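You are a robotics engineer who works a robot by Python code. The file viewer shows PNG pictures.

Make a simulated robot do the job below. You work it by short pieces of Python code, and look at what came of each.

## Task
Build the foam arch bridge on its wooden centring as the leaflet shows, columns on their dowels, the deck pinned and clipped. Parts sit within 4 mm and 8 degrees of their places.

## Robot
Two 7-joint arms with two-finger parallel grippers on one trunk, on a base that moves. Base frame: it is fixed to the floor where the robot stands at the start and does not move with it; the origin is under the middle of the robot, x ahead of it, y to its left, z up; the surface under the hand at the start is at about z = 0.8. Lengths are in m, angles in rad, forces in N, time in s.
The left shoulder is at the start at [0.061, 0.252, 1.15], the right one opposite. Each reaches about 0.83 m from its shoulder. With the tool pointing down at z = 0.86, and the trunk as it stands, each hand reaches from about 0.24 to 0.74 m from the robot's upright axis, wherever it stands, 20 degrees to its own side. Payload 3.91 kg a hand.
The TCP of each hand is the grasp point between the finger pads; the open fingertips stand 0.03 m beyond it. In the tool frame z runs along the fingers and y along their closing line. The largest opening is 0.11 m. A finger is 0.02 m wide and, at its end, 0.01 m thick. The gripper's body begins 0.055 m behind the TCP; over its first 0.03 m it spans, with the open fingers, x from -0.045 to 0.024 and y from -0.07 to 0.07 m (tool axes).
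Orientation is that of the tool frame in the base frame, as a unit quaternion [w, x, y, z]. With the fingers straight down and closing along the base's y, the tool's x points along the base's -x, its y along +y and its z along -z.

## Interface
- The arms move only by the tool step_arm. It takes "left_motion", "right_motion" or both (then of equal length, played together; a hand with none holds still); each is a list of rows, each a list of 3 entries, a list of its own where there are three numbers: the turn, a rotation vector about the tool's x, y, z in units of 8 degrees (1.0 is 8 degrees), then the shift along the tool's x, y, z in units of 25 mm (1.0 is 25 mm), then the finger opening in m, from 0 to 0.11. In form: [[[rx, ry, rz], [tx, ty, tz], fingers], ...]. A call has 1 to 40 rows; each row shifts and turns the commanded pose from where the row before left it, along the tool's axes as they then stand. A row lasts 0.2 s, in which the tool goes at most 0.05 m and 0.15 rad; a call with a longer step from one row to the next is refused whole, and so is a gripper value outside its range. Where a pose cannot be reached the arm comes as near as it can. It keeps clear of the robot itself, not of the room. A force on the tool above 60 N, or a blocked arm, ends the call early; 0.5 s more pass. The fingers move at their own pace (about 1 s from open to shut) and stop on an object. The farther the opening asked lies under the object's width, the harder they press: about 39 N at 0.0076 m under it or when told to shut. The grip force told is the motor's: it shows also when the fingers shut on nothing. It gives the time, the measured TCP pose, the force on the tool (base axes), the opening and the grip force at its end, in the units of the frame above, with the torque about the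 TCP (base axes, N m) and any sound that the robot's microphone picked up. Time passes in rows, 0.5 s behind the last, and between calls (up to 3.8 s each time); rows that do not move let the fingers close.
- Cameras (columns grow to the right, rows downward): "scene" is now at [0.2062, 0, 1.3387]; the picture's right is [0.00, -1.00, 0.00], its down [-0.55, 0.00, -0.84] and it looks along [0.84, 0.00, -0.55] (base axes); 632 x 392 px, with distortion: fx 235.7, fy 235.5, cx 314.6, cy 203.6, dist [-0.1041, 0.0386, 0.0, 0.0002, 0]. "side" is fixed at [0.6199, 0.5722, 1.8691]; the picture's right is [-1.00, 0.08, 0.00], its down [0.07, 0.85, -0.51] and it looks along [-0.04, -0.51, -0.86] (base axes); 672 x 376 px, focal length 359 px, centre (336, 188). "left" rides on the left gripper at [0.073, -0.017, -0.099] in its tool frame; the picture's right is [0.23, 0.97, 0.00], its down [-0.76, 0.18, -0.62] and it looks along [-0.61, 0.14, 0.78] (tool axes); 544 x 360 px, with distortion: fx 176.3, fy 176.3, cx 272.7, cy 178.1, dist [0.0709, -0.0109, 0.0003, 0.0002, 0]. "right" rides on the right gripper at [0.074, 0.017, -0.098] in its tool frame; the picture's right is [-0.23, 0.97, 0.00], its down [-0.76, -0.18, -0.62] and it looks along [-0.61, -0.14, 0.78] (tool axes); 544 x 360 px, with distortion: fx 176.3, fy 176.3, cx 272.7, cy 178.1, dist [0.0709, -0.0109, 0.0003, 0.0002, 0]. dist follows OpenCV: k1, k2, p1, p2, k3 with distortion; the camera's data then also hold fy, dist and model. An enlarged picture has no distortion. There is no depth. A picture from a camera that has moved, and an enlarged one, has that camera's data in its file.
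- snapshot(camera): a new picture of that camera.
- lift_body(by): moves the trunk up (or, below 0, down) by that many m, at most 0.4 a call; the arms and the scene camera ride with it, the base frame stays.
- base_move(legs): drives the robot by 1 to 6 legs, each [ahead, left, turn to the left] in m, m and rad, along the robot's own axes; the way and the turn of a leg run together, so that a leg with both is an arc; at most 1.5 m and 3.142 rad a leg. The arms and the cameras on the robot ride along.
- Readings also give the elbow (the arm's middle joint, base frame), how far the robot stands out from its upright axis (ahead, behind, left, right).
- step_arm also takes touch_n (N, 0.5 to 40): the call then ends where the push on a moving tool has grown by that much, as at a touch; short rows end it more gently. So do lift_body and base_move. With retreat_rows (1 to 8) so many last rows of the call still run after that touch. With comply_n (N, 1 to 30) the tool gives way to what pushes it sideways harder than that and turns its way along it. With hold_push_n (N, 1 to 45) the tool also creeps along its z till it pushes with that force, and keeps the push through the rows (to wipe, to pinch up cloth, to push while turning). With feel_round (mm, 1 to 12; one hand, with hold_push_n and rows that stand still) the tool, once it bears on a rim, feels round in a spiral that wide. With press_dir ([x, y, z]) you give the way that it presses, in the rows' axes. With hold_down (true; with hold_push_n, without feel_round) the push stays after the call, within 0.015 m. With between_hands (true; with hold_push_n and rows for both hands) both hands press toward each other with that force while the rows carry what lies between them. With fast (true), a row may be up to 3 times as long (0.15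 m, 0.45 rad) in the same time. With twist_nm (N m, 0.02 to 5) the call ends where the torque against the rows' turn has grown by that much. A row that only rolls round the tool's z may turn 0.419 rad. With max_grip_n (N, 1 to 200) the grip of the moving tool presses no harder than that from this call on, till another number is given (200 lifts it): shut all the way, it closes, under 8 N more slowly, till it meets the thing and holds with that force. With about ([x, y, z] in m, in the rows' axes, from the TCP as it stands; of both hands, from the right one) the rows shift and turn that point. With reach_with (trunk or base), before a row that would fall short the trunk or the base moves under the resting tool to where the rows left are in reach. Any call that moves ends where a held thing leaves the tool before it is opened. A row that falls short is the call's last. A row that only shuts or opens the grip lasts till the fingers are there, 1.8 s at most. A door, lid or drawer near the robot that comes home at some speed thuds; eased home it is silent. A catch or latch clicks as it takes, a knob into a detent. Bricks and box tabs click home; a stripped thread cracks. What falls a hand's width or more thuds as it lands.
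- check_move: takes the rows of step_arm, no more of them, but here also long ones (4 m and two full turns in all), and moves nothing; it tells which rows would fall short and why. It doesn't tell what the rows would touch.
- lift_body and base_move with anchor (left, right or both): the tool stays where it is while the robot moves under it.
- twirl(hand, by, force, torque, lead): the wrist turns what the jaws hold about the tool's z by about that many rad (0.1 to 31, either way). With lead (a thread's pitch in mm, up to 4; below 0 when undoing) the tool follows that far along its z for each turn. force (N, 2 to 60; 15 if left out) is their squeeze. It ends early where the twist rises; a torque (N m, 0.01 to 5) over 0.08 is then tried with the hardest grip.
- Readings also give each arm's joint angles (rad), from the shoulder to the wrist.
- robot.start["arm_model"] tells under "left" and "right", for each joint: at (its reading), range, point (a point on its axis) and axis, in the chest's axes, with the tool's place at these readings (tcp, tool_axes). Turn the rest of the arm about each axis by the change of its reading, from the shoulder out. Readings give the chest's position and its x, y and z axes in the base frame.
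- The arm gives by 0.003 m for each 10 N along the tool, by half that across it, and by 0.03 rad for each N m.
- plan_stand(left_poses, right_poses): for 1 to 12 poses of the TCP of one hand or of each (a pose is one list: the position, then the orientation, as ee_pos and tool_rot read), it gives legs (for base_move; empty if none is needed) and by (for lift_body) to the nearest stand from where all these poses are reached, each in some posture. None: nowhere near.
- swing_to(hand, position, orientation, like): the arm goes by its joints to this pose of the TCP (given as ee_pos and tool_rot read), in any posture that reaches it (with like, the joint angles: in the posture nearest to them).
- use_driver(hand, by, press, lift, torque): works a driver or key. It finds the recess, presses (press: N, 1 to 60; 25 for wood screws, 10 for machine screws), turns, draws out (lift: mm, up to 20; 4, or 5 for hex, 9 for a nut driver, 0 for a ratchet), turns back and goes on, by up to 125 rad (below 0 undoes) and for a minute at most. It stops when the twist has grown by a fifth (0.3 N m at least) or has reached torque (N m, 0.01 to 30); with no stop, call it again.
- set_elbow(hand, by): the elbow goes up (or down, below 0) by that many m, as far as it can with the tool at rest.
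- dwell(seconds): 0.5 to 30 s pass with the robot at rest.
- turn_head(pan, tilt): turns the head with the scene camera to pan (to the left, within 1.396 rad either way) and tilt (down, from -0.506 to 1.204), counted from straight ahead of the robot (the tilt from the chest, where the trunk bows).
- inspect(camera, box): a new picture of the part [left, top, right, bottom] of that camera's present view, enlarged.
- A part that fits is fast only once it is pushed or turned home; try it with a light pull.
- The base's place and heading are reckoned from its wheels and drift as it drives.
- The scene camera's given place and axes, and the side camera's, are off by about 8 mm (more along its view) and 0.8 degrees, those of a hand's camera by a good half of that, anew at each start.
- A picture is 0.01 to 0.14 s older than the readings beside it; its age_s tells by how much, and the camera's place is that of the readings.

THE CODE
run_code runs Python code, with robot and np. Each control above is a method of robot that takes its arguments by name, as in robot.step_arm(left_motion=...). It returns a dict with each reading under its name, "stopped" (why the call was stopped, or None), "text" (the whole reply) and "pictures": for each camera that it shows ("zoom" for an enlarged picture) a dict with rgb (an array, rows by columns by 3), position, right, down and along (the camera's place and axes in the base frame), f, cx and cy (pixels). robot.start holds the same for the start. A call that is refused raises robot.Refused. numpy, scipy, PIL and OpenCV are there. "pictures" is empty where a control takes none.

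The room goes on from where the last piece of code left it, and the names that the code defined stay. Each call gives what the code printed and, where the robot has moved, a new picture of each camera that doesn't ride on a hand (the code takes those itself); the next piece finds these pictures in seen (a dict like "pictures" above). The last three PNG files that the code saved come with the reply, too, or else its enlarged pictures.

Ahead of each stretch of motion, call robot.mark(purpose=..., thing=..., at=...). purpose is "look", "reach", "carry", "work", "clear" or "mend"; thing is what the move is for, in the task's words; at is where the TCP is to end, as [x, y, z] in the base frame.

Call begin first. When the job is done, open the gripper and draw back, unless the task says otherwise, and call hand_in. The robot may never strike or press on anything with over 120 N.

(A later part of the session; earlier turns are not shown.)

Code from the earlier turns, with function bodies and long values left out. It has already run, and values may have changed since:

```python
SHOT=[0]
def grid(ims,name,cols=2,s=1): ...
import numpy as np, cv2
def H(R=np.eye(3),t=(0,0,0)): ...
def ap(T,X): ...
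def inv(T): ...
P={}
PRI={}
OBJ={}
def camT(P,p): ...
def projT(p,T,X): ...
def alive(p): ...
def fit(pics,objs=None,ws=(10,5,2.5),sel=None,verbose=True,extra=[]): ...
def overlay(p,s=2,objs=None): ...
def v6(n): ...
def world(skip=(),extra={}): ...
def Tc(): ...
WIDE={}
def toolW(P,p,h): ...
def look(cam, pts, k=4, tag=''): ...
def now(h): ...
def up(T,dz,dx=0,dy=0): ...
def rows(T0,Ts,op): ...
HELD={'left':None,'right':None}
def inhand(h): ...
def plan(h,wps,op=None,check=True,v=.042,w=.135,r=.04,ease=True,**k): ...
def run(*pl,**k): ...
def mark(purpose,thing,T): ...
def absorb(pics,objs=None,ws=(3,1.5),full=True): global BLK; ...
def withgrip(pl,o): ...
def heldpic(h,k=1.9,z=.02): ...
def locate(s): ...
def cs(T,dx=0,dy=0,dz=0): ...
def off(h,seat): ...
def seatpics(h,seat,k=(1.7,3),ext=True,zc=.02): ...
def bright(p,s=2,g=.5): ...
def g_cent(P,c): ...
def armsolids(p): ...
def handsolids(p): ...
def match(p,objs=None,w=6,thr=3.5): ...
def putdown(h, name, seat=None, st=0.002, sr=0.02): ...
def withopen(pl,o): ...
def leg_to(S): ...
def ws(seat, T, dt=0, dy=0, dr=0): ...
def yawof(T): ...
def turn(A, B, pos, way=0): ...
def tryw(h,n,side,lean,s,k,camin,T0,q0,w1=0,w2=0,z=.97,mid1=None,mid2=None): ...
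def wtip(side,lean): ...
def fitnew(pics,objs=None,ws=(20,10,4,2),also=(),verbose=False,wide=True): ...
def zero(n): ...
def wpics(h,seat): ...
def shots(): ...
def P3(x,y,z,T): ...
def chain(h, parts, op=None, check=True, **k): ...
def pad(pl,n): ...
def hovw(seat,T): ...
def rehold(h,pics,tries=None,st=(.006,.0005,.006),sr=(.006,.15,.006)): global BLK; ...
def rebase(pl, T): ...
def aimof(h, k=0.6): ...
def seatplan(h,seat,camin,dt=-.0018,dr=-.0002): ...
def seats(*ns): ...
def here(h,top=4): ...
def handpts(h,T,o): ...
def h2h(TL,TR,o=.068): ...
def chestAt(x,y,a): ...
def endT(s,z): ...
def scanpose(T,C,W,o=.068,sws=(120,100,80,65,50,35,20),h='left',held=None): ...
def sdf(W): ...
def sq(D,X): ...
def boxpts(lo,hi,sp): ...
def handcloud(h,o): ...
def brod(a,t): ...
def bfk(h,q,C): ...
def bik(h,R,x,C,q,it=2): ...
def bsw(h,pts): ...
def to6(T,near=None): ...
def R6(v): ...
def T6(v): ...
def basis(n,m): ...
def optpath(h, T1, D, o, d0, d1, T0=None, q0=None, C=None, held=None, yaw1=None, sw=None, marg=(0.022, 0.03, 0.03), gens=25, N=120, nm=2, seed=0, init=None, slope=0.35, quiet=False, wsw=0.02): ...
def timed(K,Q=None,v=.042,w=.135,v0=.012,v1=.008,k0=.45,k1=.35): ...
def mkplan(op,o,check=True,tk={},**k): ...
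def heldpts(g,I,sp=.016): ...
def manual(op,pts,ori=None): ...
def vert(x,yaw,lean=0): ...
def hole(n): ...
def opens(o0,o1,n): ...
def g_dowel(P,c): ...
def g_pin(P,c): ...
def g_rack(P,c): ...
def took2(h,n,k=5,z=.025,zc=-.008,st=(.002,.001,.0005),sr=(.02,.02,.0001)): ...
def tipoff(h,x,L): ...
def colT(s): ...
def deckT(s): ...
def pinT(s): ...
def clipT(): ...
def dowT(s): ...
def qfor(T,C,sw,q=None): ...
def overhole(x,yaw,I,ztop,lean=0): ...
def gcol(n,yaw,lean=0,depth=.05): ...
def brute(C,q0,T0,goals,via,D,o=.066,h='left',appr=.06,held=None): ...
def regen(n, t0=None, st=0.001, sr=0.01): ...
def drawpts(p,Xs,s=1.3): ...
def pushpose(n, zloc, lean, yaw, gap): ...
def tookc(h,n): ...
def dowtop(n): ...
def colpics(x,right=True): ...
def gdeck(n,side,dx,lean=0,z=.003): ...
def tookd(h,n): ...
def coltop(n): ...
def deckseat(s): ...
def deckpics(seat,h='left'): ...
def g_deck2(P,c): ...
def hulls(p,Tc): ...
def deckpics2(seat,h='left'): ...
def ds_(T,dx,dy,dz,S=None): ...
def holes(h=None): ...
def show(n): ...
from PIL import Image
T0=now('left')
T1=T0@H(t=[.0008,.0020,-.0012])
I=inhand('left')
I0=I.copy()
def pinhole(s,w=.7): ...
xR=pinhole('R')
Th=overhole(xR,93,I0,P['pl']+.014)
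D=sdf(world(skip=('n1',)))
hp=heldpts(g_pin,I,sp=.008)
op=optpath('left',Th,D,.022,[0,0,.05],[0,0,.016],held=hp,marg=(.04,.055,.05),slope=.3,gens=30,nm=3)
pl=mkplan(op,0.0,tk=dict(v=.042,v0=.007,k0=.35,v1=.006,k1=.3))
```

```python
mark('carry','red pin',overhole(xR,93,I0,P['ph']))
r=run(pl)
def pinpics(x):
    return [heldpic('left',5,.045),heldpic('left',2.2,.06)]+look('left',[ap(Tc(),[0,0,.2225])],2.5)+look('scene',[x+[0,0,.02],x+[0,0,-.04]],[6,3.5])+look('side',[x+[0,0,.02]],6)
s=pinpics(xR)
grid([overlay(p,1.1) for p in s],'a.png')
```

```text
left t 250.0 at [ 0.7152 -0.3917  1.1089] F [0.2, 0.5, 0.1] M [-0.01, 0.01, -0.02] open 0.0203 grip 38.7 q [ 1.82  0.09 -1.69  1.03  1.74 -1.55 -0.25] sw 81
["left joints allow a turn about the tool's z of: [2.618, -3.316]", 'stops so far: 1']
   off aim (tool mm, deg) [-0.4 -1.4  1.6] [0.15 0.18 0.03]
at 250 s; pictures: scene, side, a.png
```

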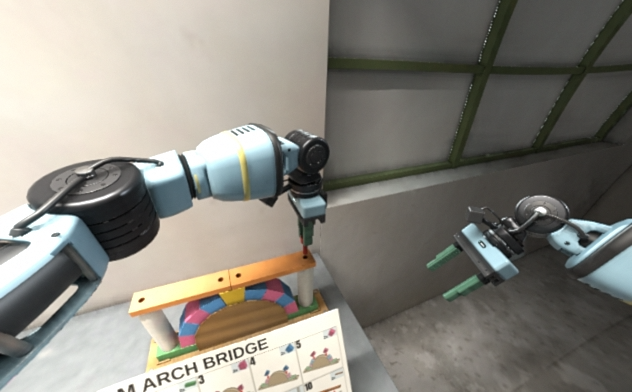

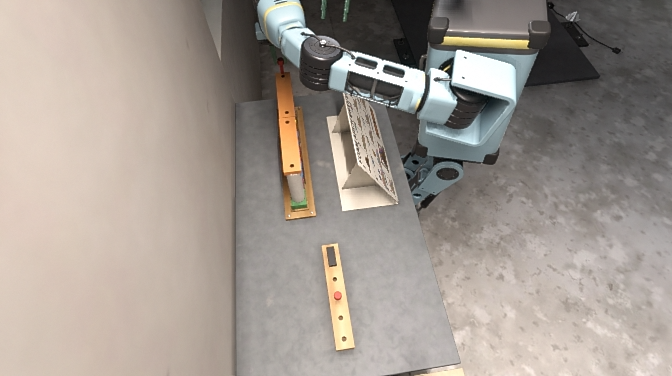

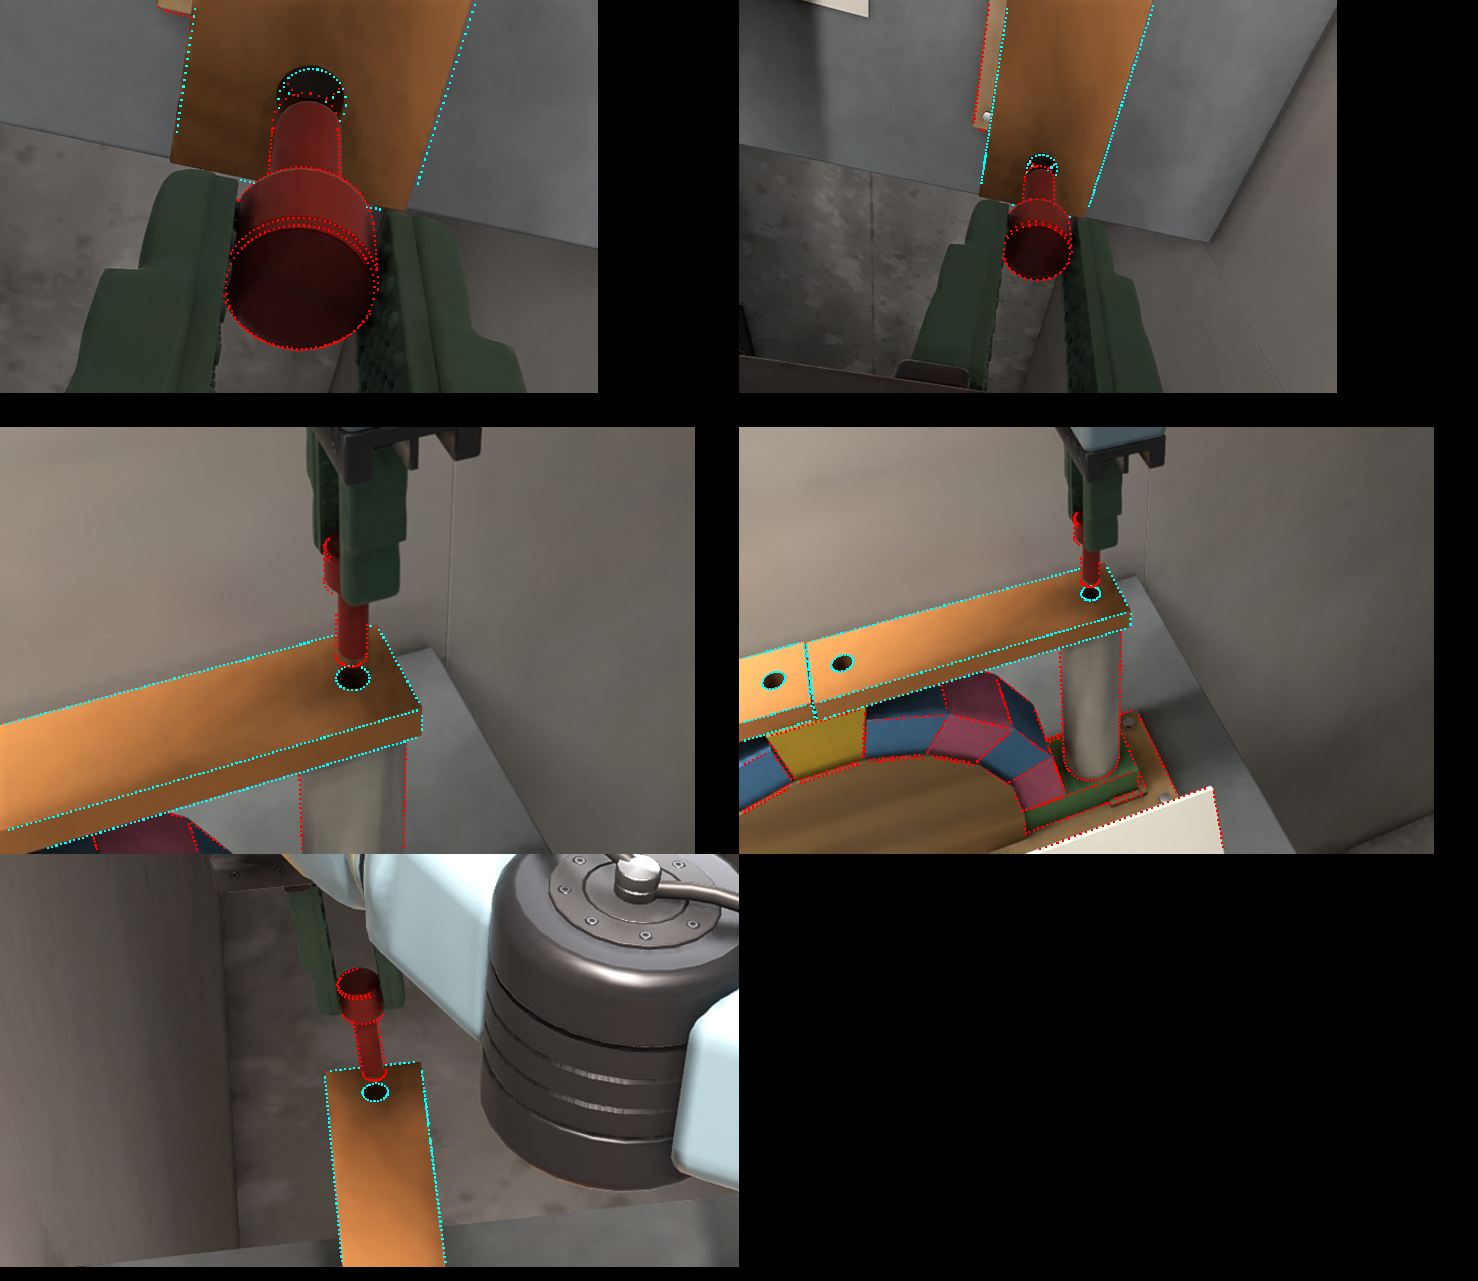

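```python
print(PRI.get('pl'),PRI.get('psr'));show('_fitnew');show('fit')
grid([Image.fromarray(p['rgb']).resize((p['rgb'].shape[1]*2,p['rgb'].shape[0]*2),Image.LANCZOS) for p in (s[0],s[2],s[4])],'a.png') if False else None
ims=[np.array(Image.fromarray(p['rgb'])) for p in s];print([i.shape for i in ims],[p['cam'] for p in s])
def crop(p,X,r=60,k=6):
    u=projT(p,camT(P,p),np.array(X,float)[None])[0];x,y=int(u[0]),int(u[1])
    return Image.fromarray(p['rgb']).crop((x-r,y-r,x+r,y+r)).resize((2*r*k//2,2*r*k//2),Image.LANCZOS)
tip=ap(OBJ[HELD['left']]['T'](P,WIDE[SHOT[0]]['left']),[0,0,-.052])
W=Image.new('RGB',(1440,480))
for i,j in enumerate((0,2,4)): W.paste(crop(s[j],tip,40,12),(480*i,0))
W.save('a.png')
```

```text
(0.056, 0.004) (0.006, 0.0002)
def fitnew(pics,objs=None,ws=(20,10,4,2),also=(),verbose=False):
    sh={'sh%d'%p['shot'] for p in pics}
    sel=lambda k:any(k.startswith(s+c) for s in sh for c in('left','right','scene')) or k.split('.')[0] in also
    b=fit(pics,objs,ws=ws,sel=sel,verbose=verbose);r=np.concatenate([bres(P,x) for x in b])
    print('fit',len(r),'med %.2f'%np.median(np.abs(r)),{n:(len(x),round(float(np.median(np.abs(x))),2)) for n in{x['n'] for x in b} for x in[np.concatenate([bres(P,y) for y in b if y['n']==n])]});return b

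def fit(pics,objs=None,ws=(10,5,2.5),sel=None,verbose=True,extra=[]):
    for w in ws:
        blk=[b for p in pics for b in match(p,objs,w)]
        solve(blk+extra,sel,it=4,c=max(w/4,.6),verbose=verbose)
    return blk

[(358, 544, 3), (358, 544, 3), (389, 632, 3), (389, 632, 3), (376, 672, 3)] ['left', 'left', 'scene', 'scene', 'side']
at 250 s; pictures: a.png
```

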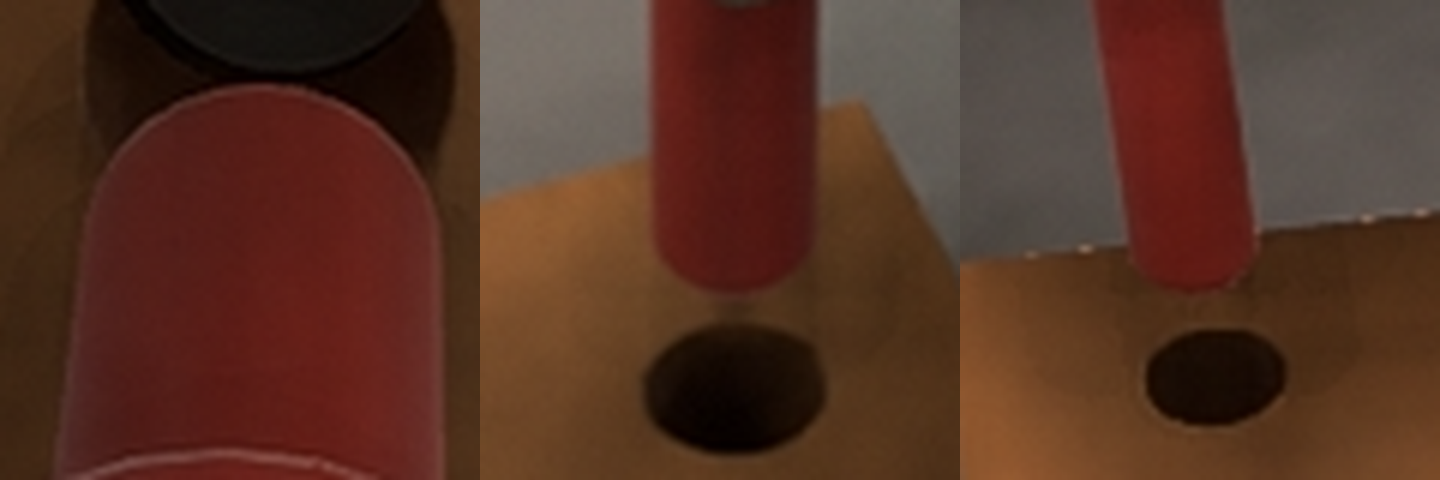

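```python
nm=HELD['left']
bg=[m for m in alive(s[0]) if not OBJ[m].get('held') and m!='leaf']
b=fitnew(s,bg,ws=(8,4,2,1.5))
def tiecb(h,nm,zc=-.008):
    p=WIDE[SHOT[0]][h]
    def f(P):
        T=inv(toolW(P,p,h))@OBJ[nm]['T'](P,p);return np.r_[ap(T,[0,0,zc])[1]/.0003,T[1,2]/.008]
    return dict(f=f,X=None,p=dict(id=-1),n=nm)
sh='sh%d'%SHOT[0]
b=fit(s,bg+[nm],ws=(10,5,2.5,1.5),sel=lambda k:k.startswith((nm+'.',sh+'left',sh+'scene')) or k in('pl',),extra=[tiecb('left',nm)])
print('pl',P['pl'],'I',np.round(inhand('left')[:3,3]*1000,2),np.round(inhand('left')[:3,2],4),'shot',np.round(v6(sh+'left')*1000,1))
e=tipoff('left',xR,P['pl'])
grid([overlay(p,1.1) for p in s],'a.png')
```

```text
fit 1440 med 0.14 {'R4': (32, 0.35), 'K': (32, 0.36), 'aR': (51, 0.13), 'CR': (111, 0.11), 'R1': (41, 0.12), 'cent': (148, 0.2), 'R3': (47, 0.23), 'PR': (832, 0.13), 'L4': (10, 0.19), 'R2': (49, 0.06), 'PL': (87, 0.11)}
n 1919 par 19 med 0.235 <1px 0.845
n 1918 par 19 med 0.199 <1px 0.913
n 1895 par 19 med 0.184 <1px 0.951
n 1887 par 19 med 0.177 <1px 0.967
pl 0.05499070551471926 I [ 0.7  -0.06 15.7 ] [ 0.0033 -0.0152 -0.9999] shot [-0.4  0.7 -0.5  0.  -0.3  0.4]
tip - hole (mm, world) [-0.31 -0.39 14.32] axis tilt deg [-0.72 -0.01]
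at 250 s; pictures: a.png
```

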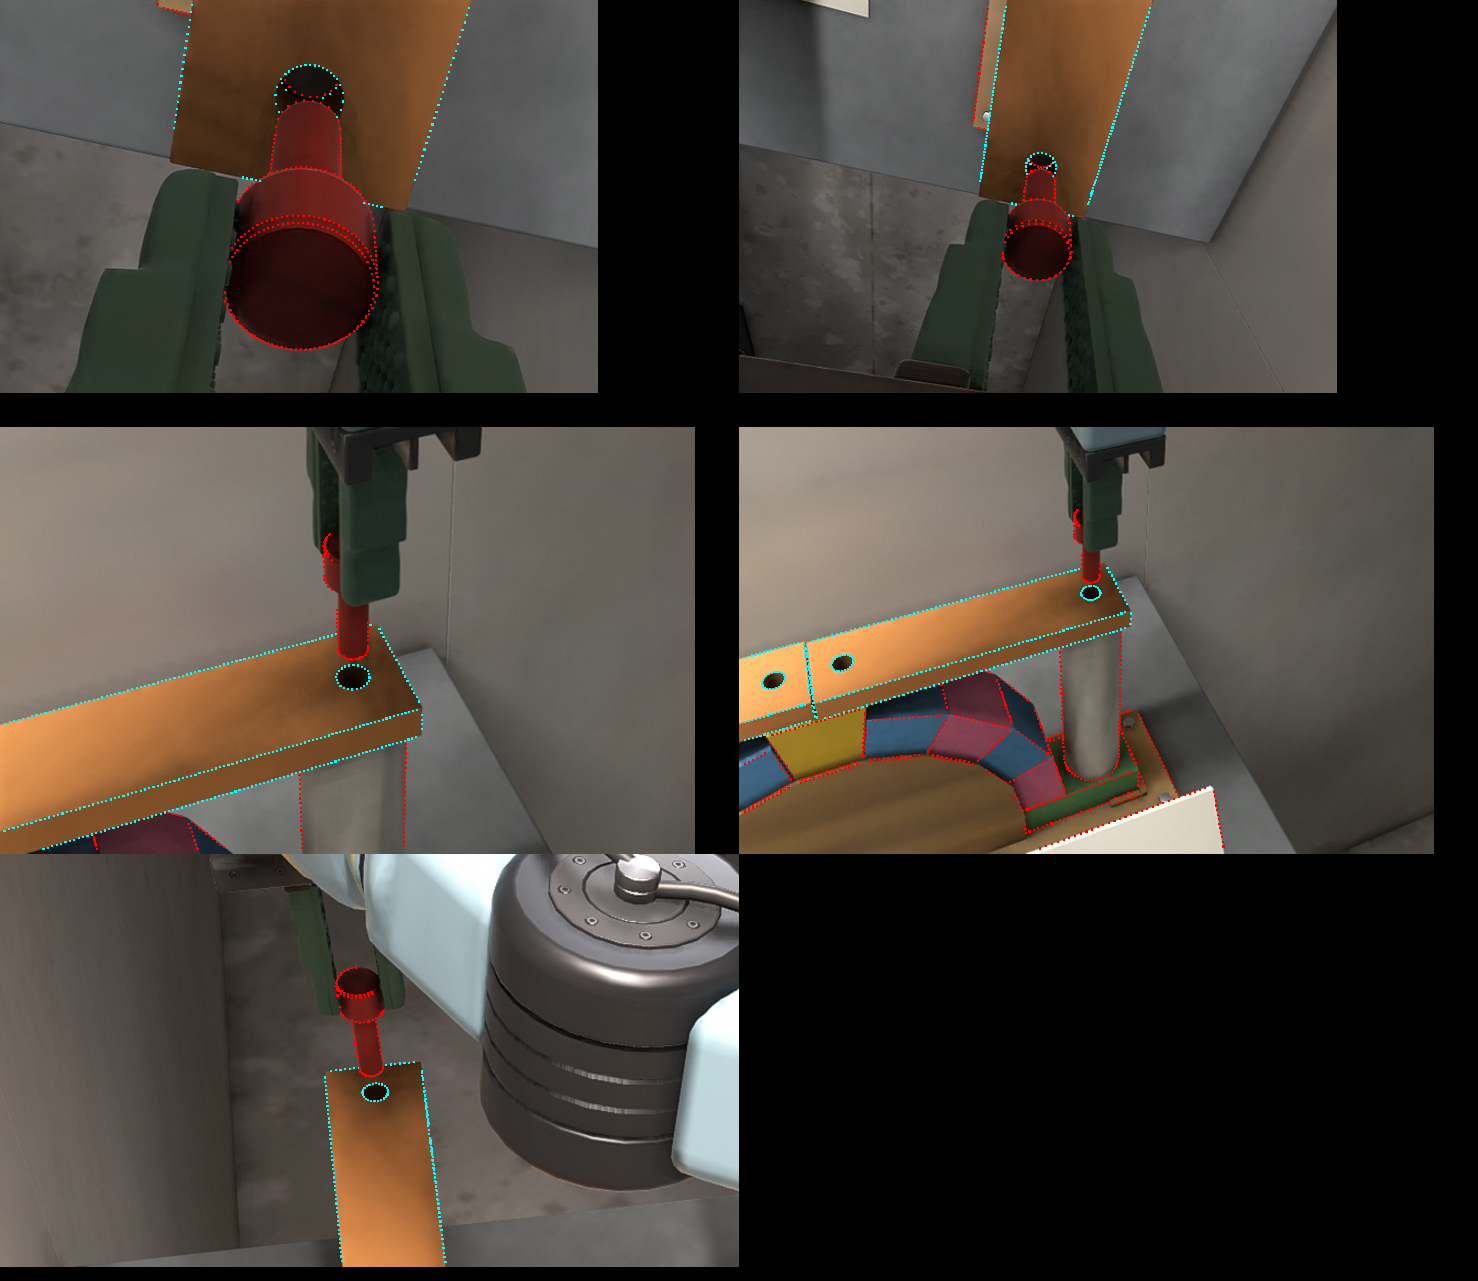

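```python
absorb(s)
I=inhand('left');e=tipoff('left',xR,P['pl'])
T1=overhole(xR,93,I,P['pl']+.003)
pl=plan('left',[T1],op=0.0,v=.004)
mark('carry','red pin',overhole(xR,93,I,P['ph']))
r=run(pl,touch_n=4)
def pinfit(x,also=()):
    s=pinpics(x);nm=HELD['left'];sh='sh%d'%SHOT[0]
    bg=[m for m in alive(s[0]) if not OBJ[m].get('held') and m!='leaf']
    fitnew(s,bg+[nm],ws=(6,3,1.5),also=also)
    print('shot',np.round(v6(sh+'left')*1000,1));tipoff('left',x,P['pl'])
    grid([overlay(p,1.1) for p in s],'a.png');return s
s=pinfit(xR)
```

```text
n 208431 par 1398 med 0.172 <1px 0.966
n 208420 par 1398 med 0.169 <1px 0.964
tip - hole (mm, world) [-0.46 -0.34 14.47] axis tilt deg [-0.57 -0.09]
left 5 rows; ik err 0.0000, limit margin 0.46 (J6 row 0), max dq 0.01, swivel [81, 81, 81, 81, 81] 81 q [ 1.8   0.09 -1.69  1.02  1.74 -1.54 -0.26]
    held/PR 4@4, held/CR 20@4, tip/PR 43@4, tip/CR 59@4, body/PR 128@4, back/PR 135@4
    every row is in reach
left t 251.9 at [ 0.7162 -0.3914  1.0973] F [-0.3, -0.8, -0.2] M [-0.02, 0.01, 0.03] open 0.0203 grip 39.3 q [ 1.8   0.09 -1.69  1.03  1.73 -1.54 -0.25] sw 81
["left joints allow a turn about the tool's z of: [2.618, -3.316]", 'stops so far: 1']
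   off aim (tool mm, deg) [ 0.3 -0.9  0.6] [-0.57  0.04  0.12]
fit 1799 med 0.19 {'R4': (32, 0.42), 'K': (32, 0.35), 'aR': (50, 0.15), 'CR': (99, 0.1), 'R1': (41, 0.12), 'cent': (150, 0.18), 'R3': (47, 0.29), 'PR': (762, 0.13), 'n1h': (440, 0.35), 'L4': (10, 0.17), 'R2': (49, 0.08), 'PL': (87, 0.1)}
shot [-1.   0.5  0.3 -0.1 -0.4 -0.1]
tip - hole (mm, world) [ 0.39 -0.72  2.05] axis tilt deg [-0.57 -0.04]
at 252 s; pictures: scene, side, a.png
```

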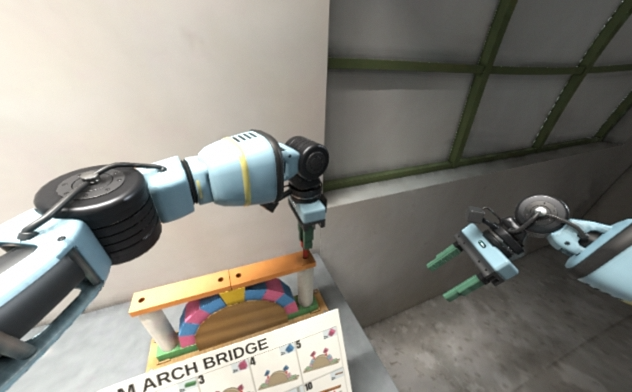

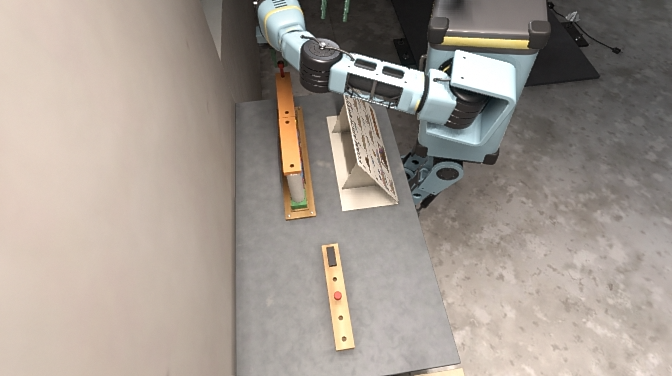

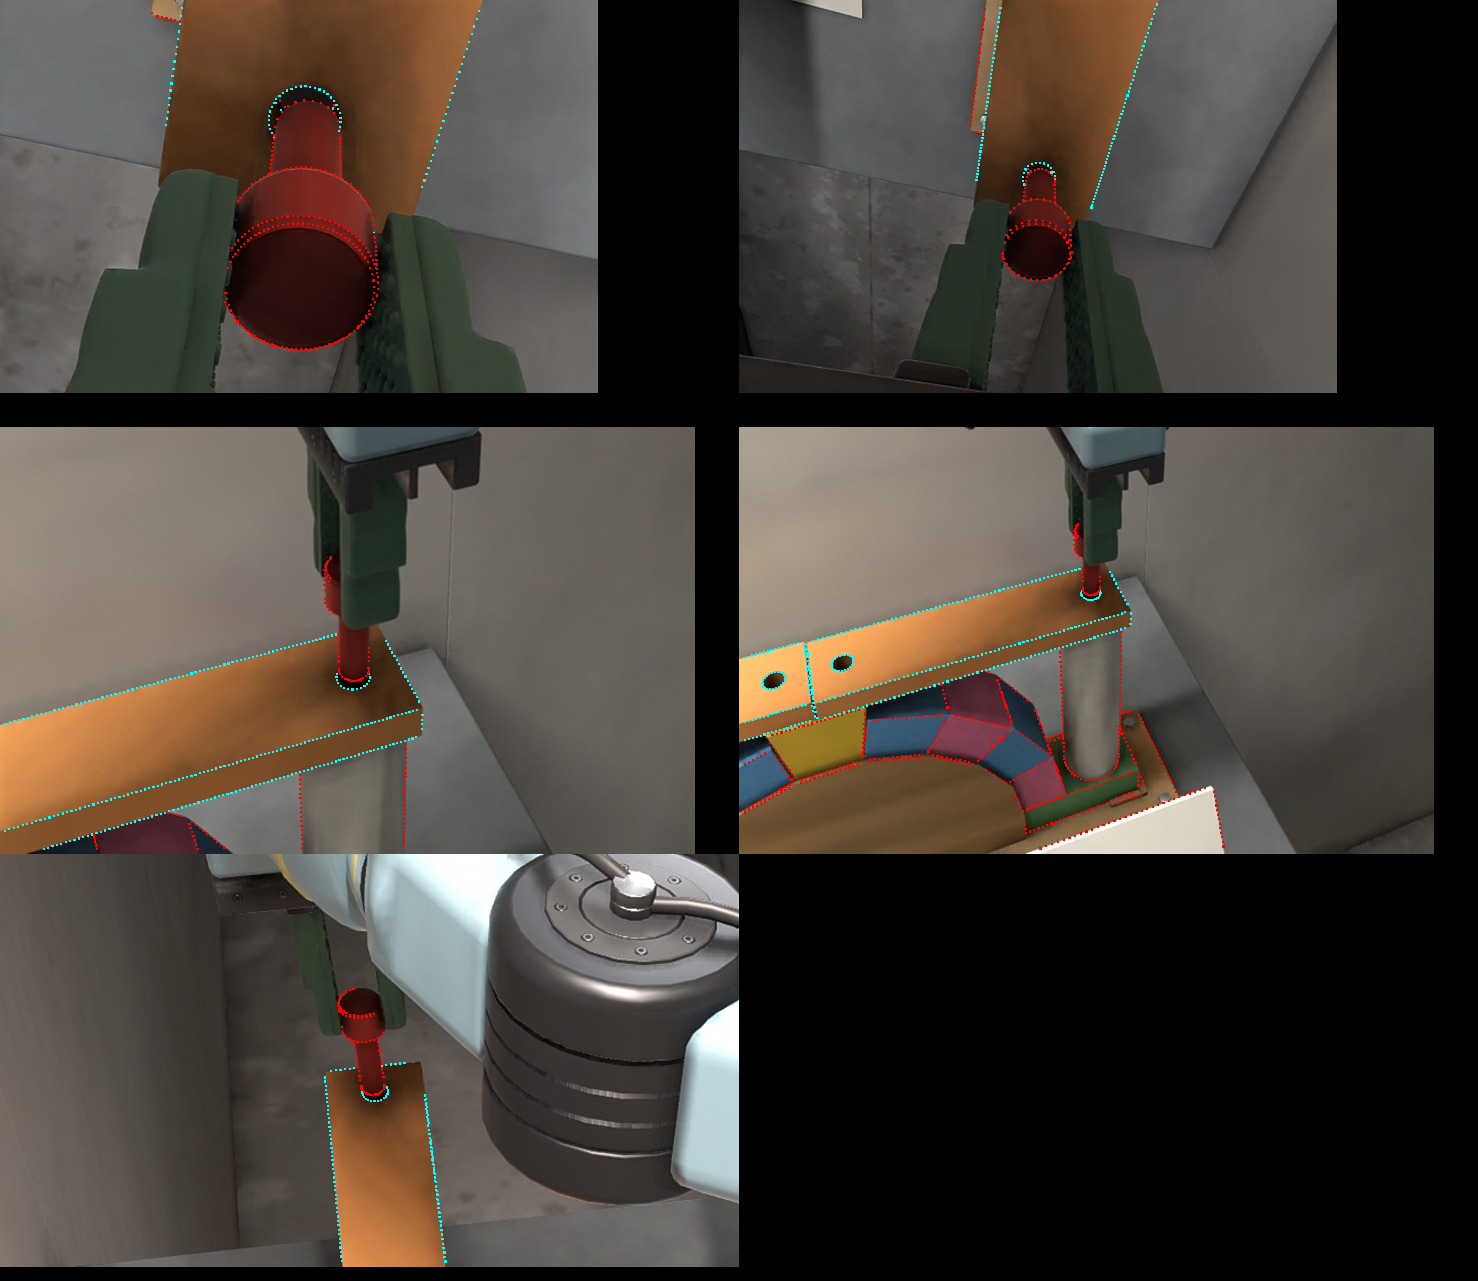

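```python
T0=now('left')
Ts=[up(T0,-.001,-.0002,.00045),up(T0,-.003,-.0002,.00055),up(T0,-.006,-.0002,.00055),up(T0,-.0095,-.0002,.00055),up(T0,-.013,-.0002,.00055),up(T0,-.015,-.0002,.00055)]
pl=dict(h='left',rows=rows(T0,Ts,0.0),Ts=Ts,T=Ts[-1])
mark('work','red pin',overhole(xR,93,I,P['ph']))
r=run(pl,touch_n=4)
regen('PR',st=.0006,sr=.004)
s=pinfit(xR,also=('PR',));hh=holes()
```

```text
left t 253.5 at [ 0.7155 -0.3925  1.0818] F [0.1, 0.3, -0.4] M [-0.01, 0.0, -0.02] open 0.0203 grip 38.7 q [ 1.77  0.09 -1.7   1.03  1.71 -1.52 -0.24] sw 82
["left joints allow a turn about the tool's z of: [2.618, -3.316]", 'stops so far: 1']
   off aim (tool mm, deg) [-0.7 -1.1  0.2] [-0.06  0.1  -0.06]
fit 1661 med 0.17 {'R4': (32, 0.37), 'K': (32, 0.39), 'aR': (51, 0.13), 'CR': (95, 0.09), 'R1': (41, 0.07), 'cent': (155, 0.16), 'R3': (49, 0.18), 'PR': (723, 0.13), 'n1h': (337, 0.35), 'L4': (10, 0.15), 'R2': (49, 0.06), 'PL': (87, 0.11)}
shot [-0.3  0.9  0.9  0.  -0.6  0.3]
tip - hole (mm, world) [  0.16  -1.07 -14.04] axis tilt deg [-0.63 -0.11]
{'inL': [19.7, -1.1, 222.5], 'outL': [184.9, -0.6, 222.5], 'inR': [-20.7, 0.1, 222.6], 'outR': [-185.9, -1.2, 222.6], 'colL': [184.5, 0.0, 206.8], 'colR': [-185.4, -1.1, 206.6]}
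at 254 s; pictures: scene, side, a.png
```

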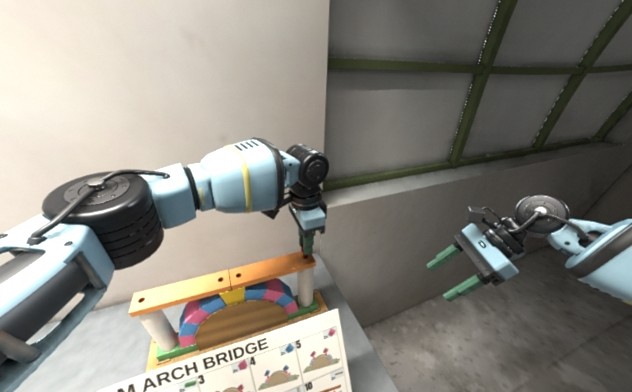

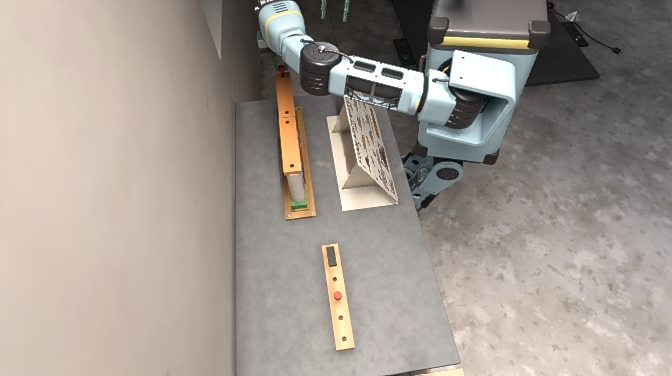

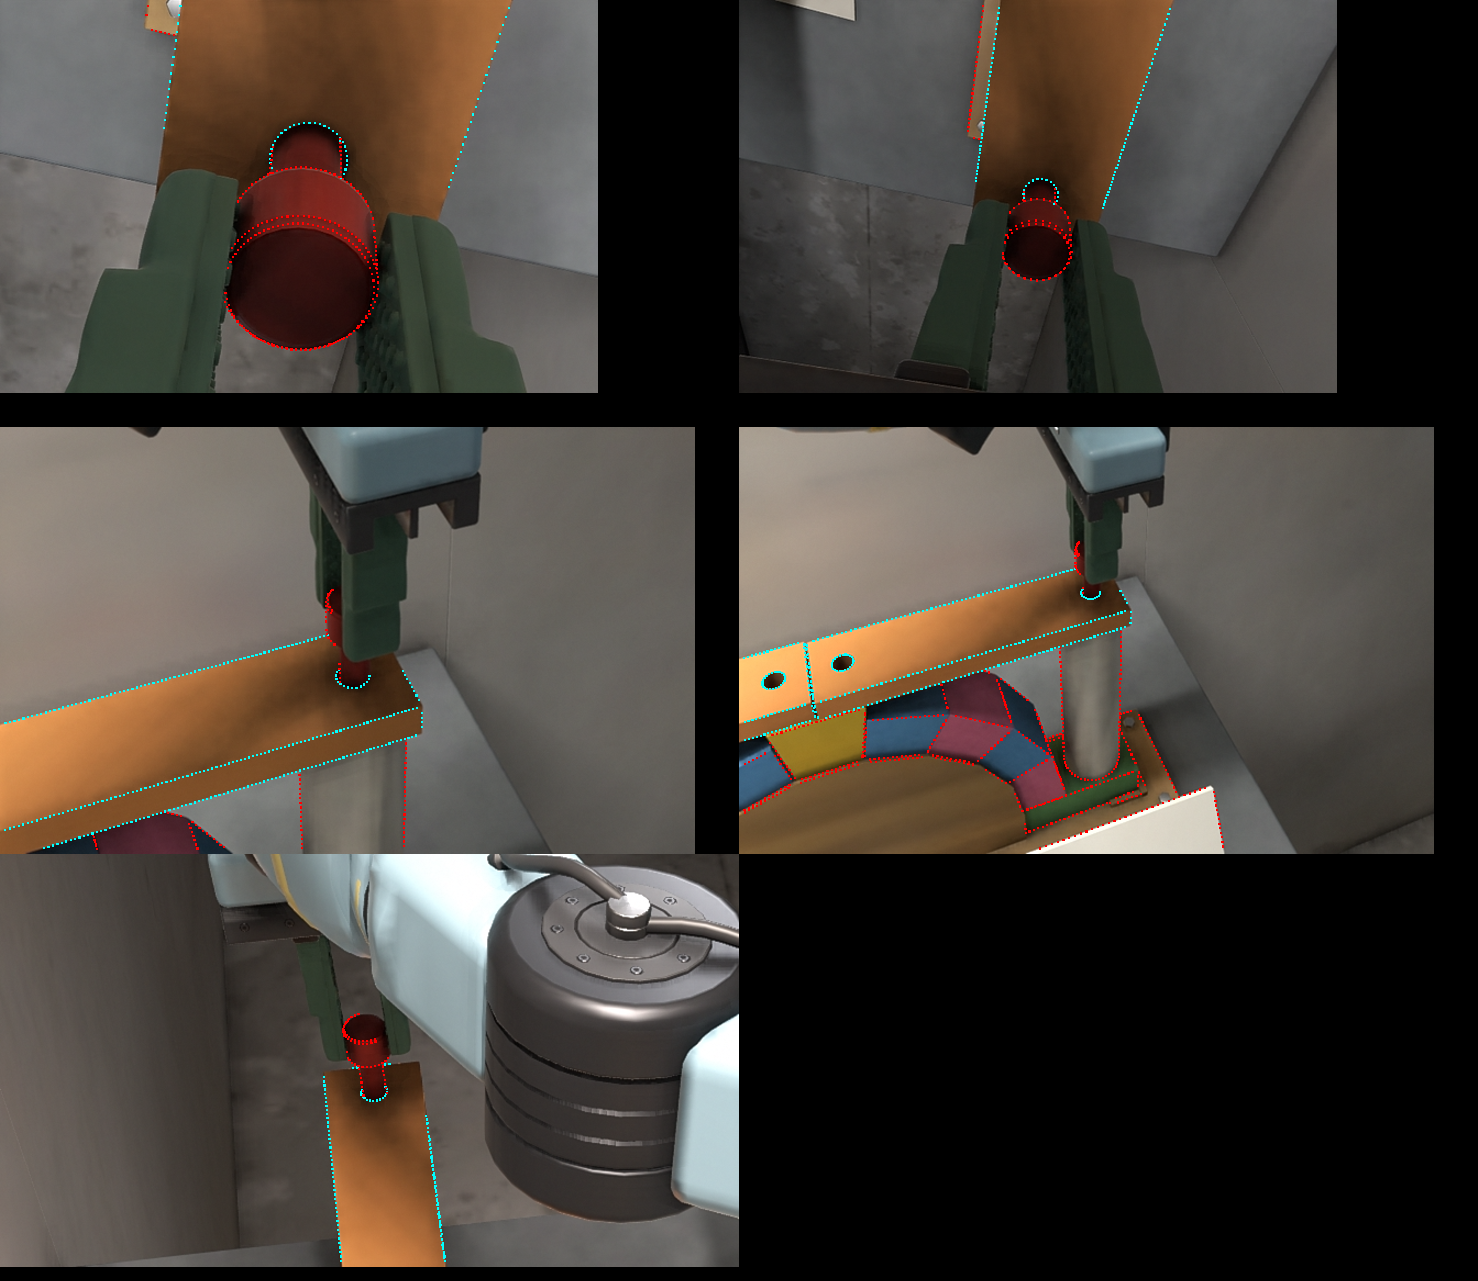

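```python
T0=now('left')
Ts=[up(T0,-.0004,.0001,.0009),up(T0,-.002,.0002,.0011),up(T0,-.0045,.0002,.0011),up(T0,-.008,.0003,.0011),up(T0,-.0115,.0003,.0011),up(T0,-.014,.0003,.0011)]
pl=dict(h='left',rows=rows(T0,Ts,0.0),Ts=Ts,T=Ts[-1])
r=run(pl,touch_n=4)
s=pinfit(xR,also=('PR',));hh=holes()
```

```text
left t 255.1 at [ 0.7157 -0.3917  1.0675] F [0.0, -0.1, 0.6] M [0.0, 0.0, 0.02] open 0.0203 grip 39.0 q [ 1.75  0.09 -1.7   1.03  1.7  -1.5  -0.25] sw 82
["left joints allow a turn about the tool's z of: [2.618, -3.316]", 'stops so far: 1']
   off aim (tool mm, deg) [ 0.1 -1.1 -0.6] [ 0.47  0.08 -0.1 ]
fit 1529 med 0.16 {'R4': (32, 0.4), 'K': (32, 0.33), 'aR': (50, 0.16), 'CR': (94, 0.11), 'R1': (41, 0.08), 'cent': (154, 0.17), 'R3': (49, 0.13), 'PR': (644, 0.13), 'n1h': (296, 0.3), 'L4': (10, 0.07), 'R2': (49, 0.09), 'PL': (78, 0.15)}
shot [ 0.5  0.8 -0.1  0.4  0.1  0.6]
tip - hole (mm, world) [ -0.45   0.64 -27.32] axis tilt deg [-0.14 -0.17]
{'inL': [19.7, -1.1, 222.5], 'outL': [184.9, -0.6, 222.5], 'inR': [-19.9, 0.1, 222.6], 'outR': [-185.1, -1.0, 222.5], 'colL': [184.5, 0.0, 206.8], 'colR': [-185.4, -1.1, 206.6]}
at 255 s; pictures: scene, side, a.png
```

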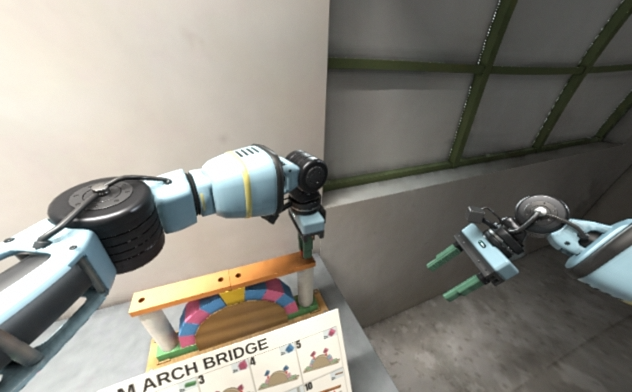

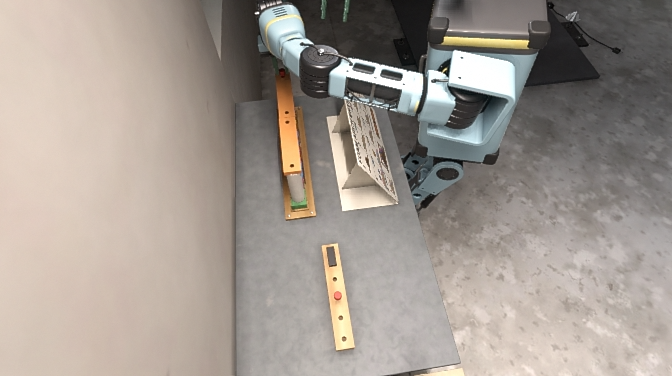

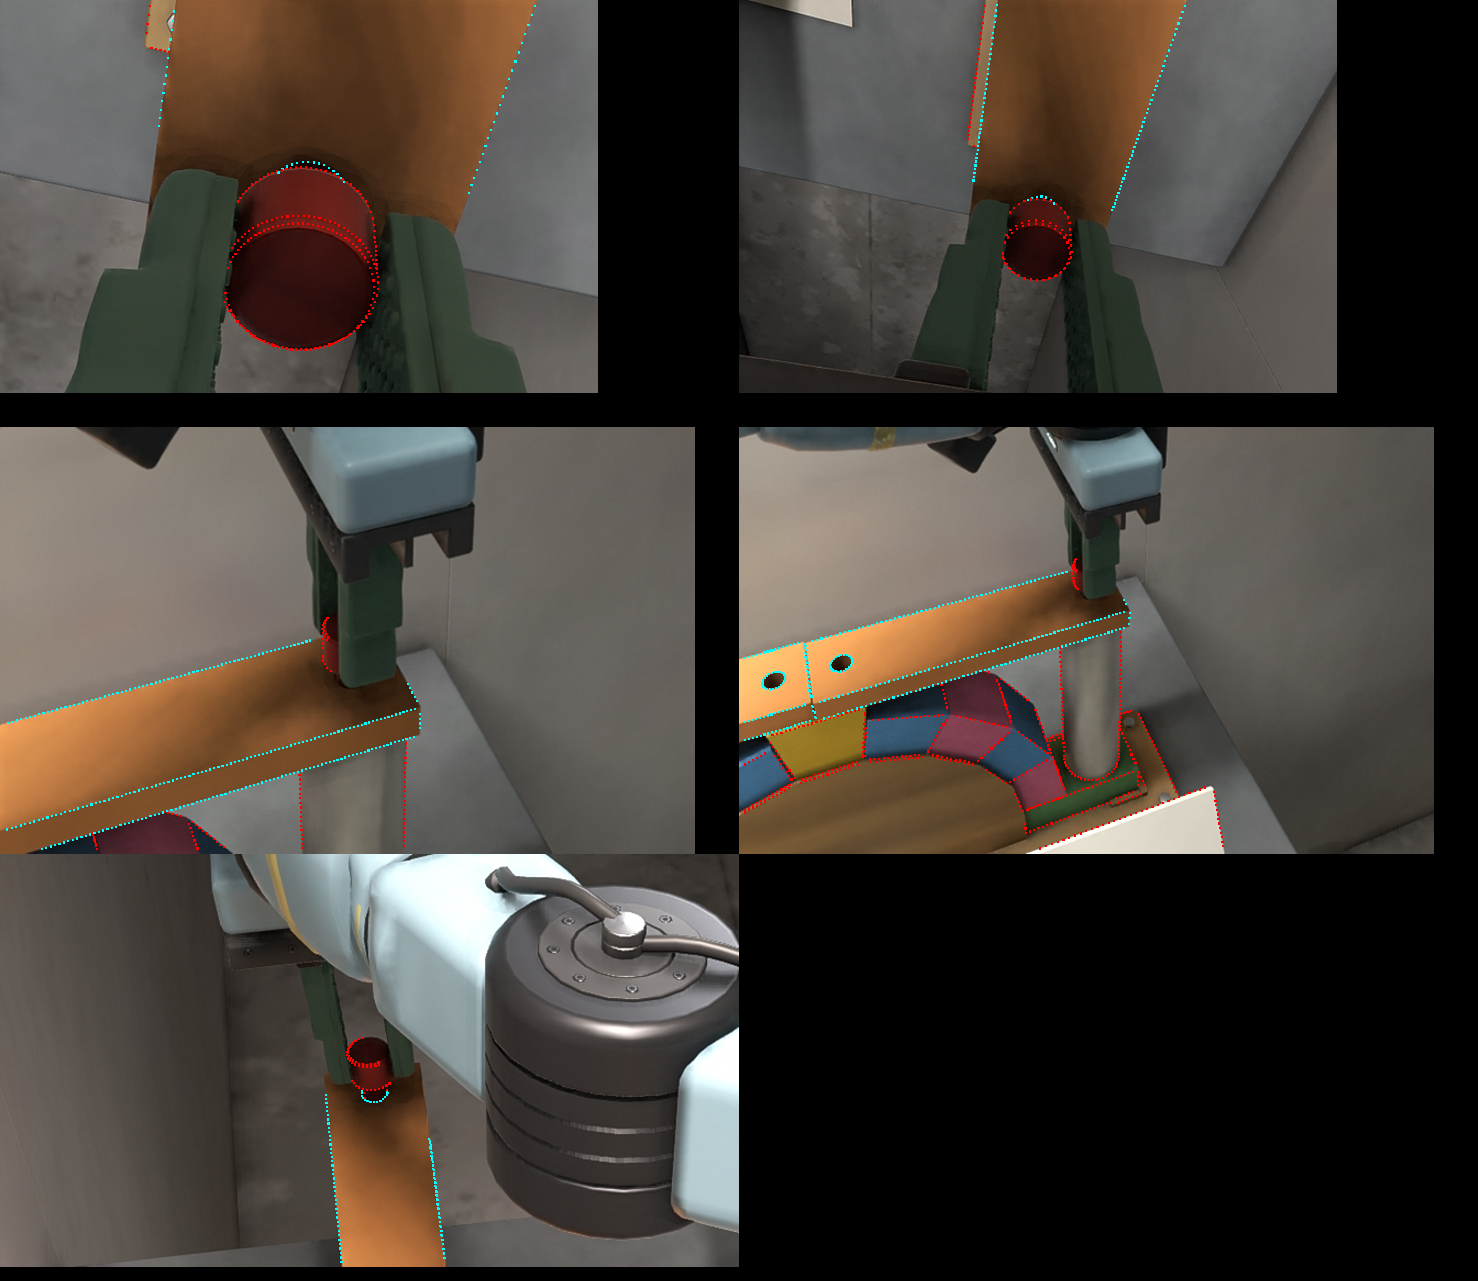

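```python
T0=now('left')
Ts=[up(T0,-z,.0004,-.0003) for z in(.003,.0065,.0095,.0115,.013,.0145,.016,.017)]
pl=dict(h='left',rows=rows(T0,Ts,0.0),Ts=Ts,T=Ts[-1])
r=run(pl,touch_n=10)
s=pinfit(xR,also=('PR',));hh=holes();print('shank',P['pl']-P['ph'])
```

```text
left t 257.5 at [ 0.7184 -0.3912  1.0575] F [0.1, -0.3, -0.3] M [-0.01, -0.03, 0.03] open 0.0203 grip 38.4 q [ 1.73  0.09 -1.7   1.02  1.68 -1.49 -0.25] sw 83
STOPPED: stopped in row 8 (left hand): the force on the tool changed by as much as was asked; the commanded pose now lies on the row's line, as far along as the tool got
["left joints allow a turn about the tool's z of: [2.618, -3.316]", 'stops so far: 1', "stopped in row 8 (left hand): the force on the tool changed by as much as was asked; the commanded pose now lies on the row's line, as far along as the tool got"]
   off aim (tool mm, deg) [ 0.2  1.5 -6.9] [-0.07 -0.03 -0.01]
fit 1481 med 0.21 {'R4': (33, 0.43), 'K': (32, 0.41), 'aR': (50, 0.31), 'CR': (88, 0.35), 'R1': (41, 0.13), 'cent': (155, 0.22), 'R3': (50, 0.17), 'PR': (607, 0.14), 'n1h': (288, 0.35), 'L4': (10, 0.08), 'R2': (49, 0.15), 'PL': (78, 0.18)}
shot [-0.1 -0.4  0.3  0.2  0.3  0.3]
tip - hole (mm, world) [  1.18   0.53 -37.71] axis tilt deg [-0.2  -0.16]
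{'inL': [19.7, -1.1, 222.5], 'outL': [184.9, -0.6, 222.5], 'inR': [-19.9, -0.9, 222.6], 'outR': [-185.1, -2.0, 222.7], 'colL': [184.5, 0.0, 206.8], 'colR': [-185.4, -1.1, 206.6]}
shank 0.03916176106307388
at 258 s; pictures: scene, side, a.png
```

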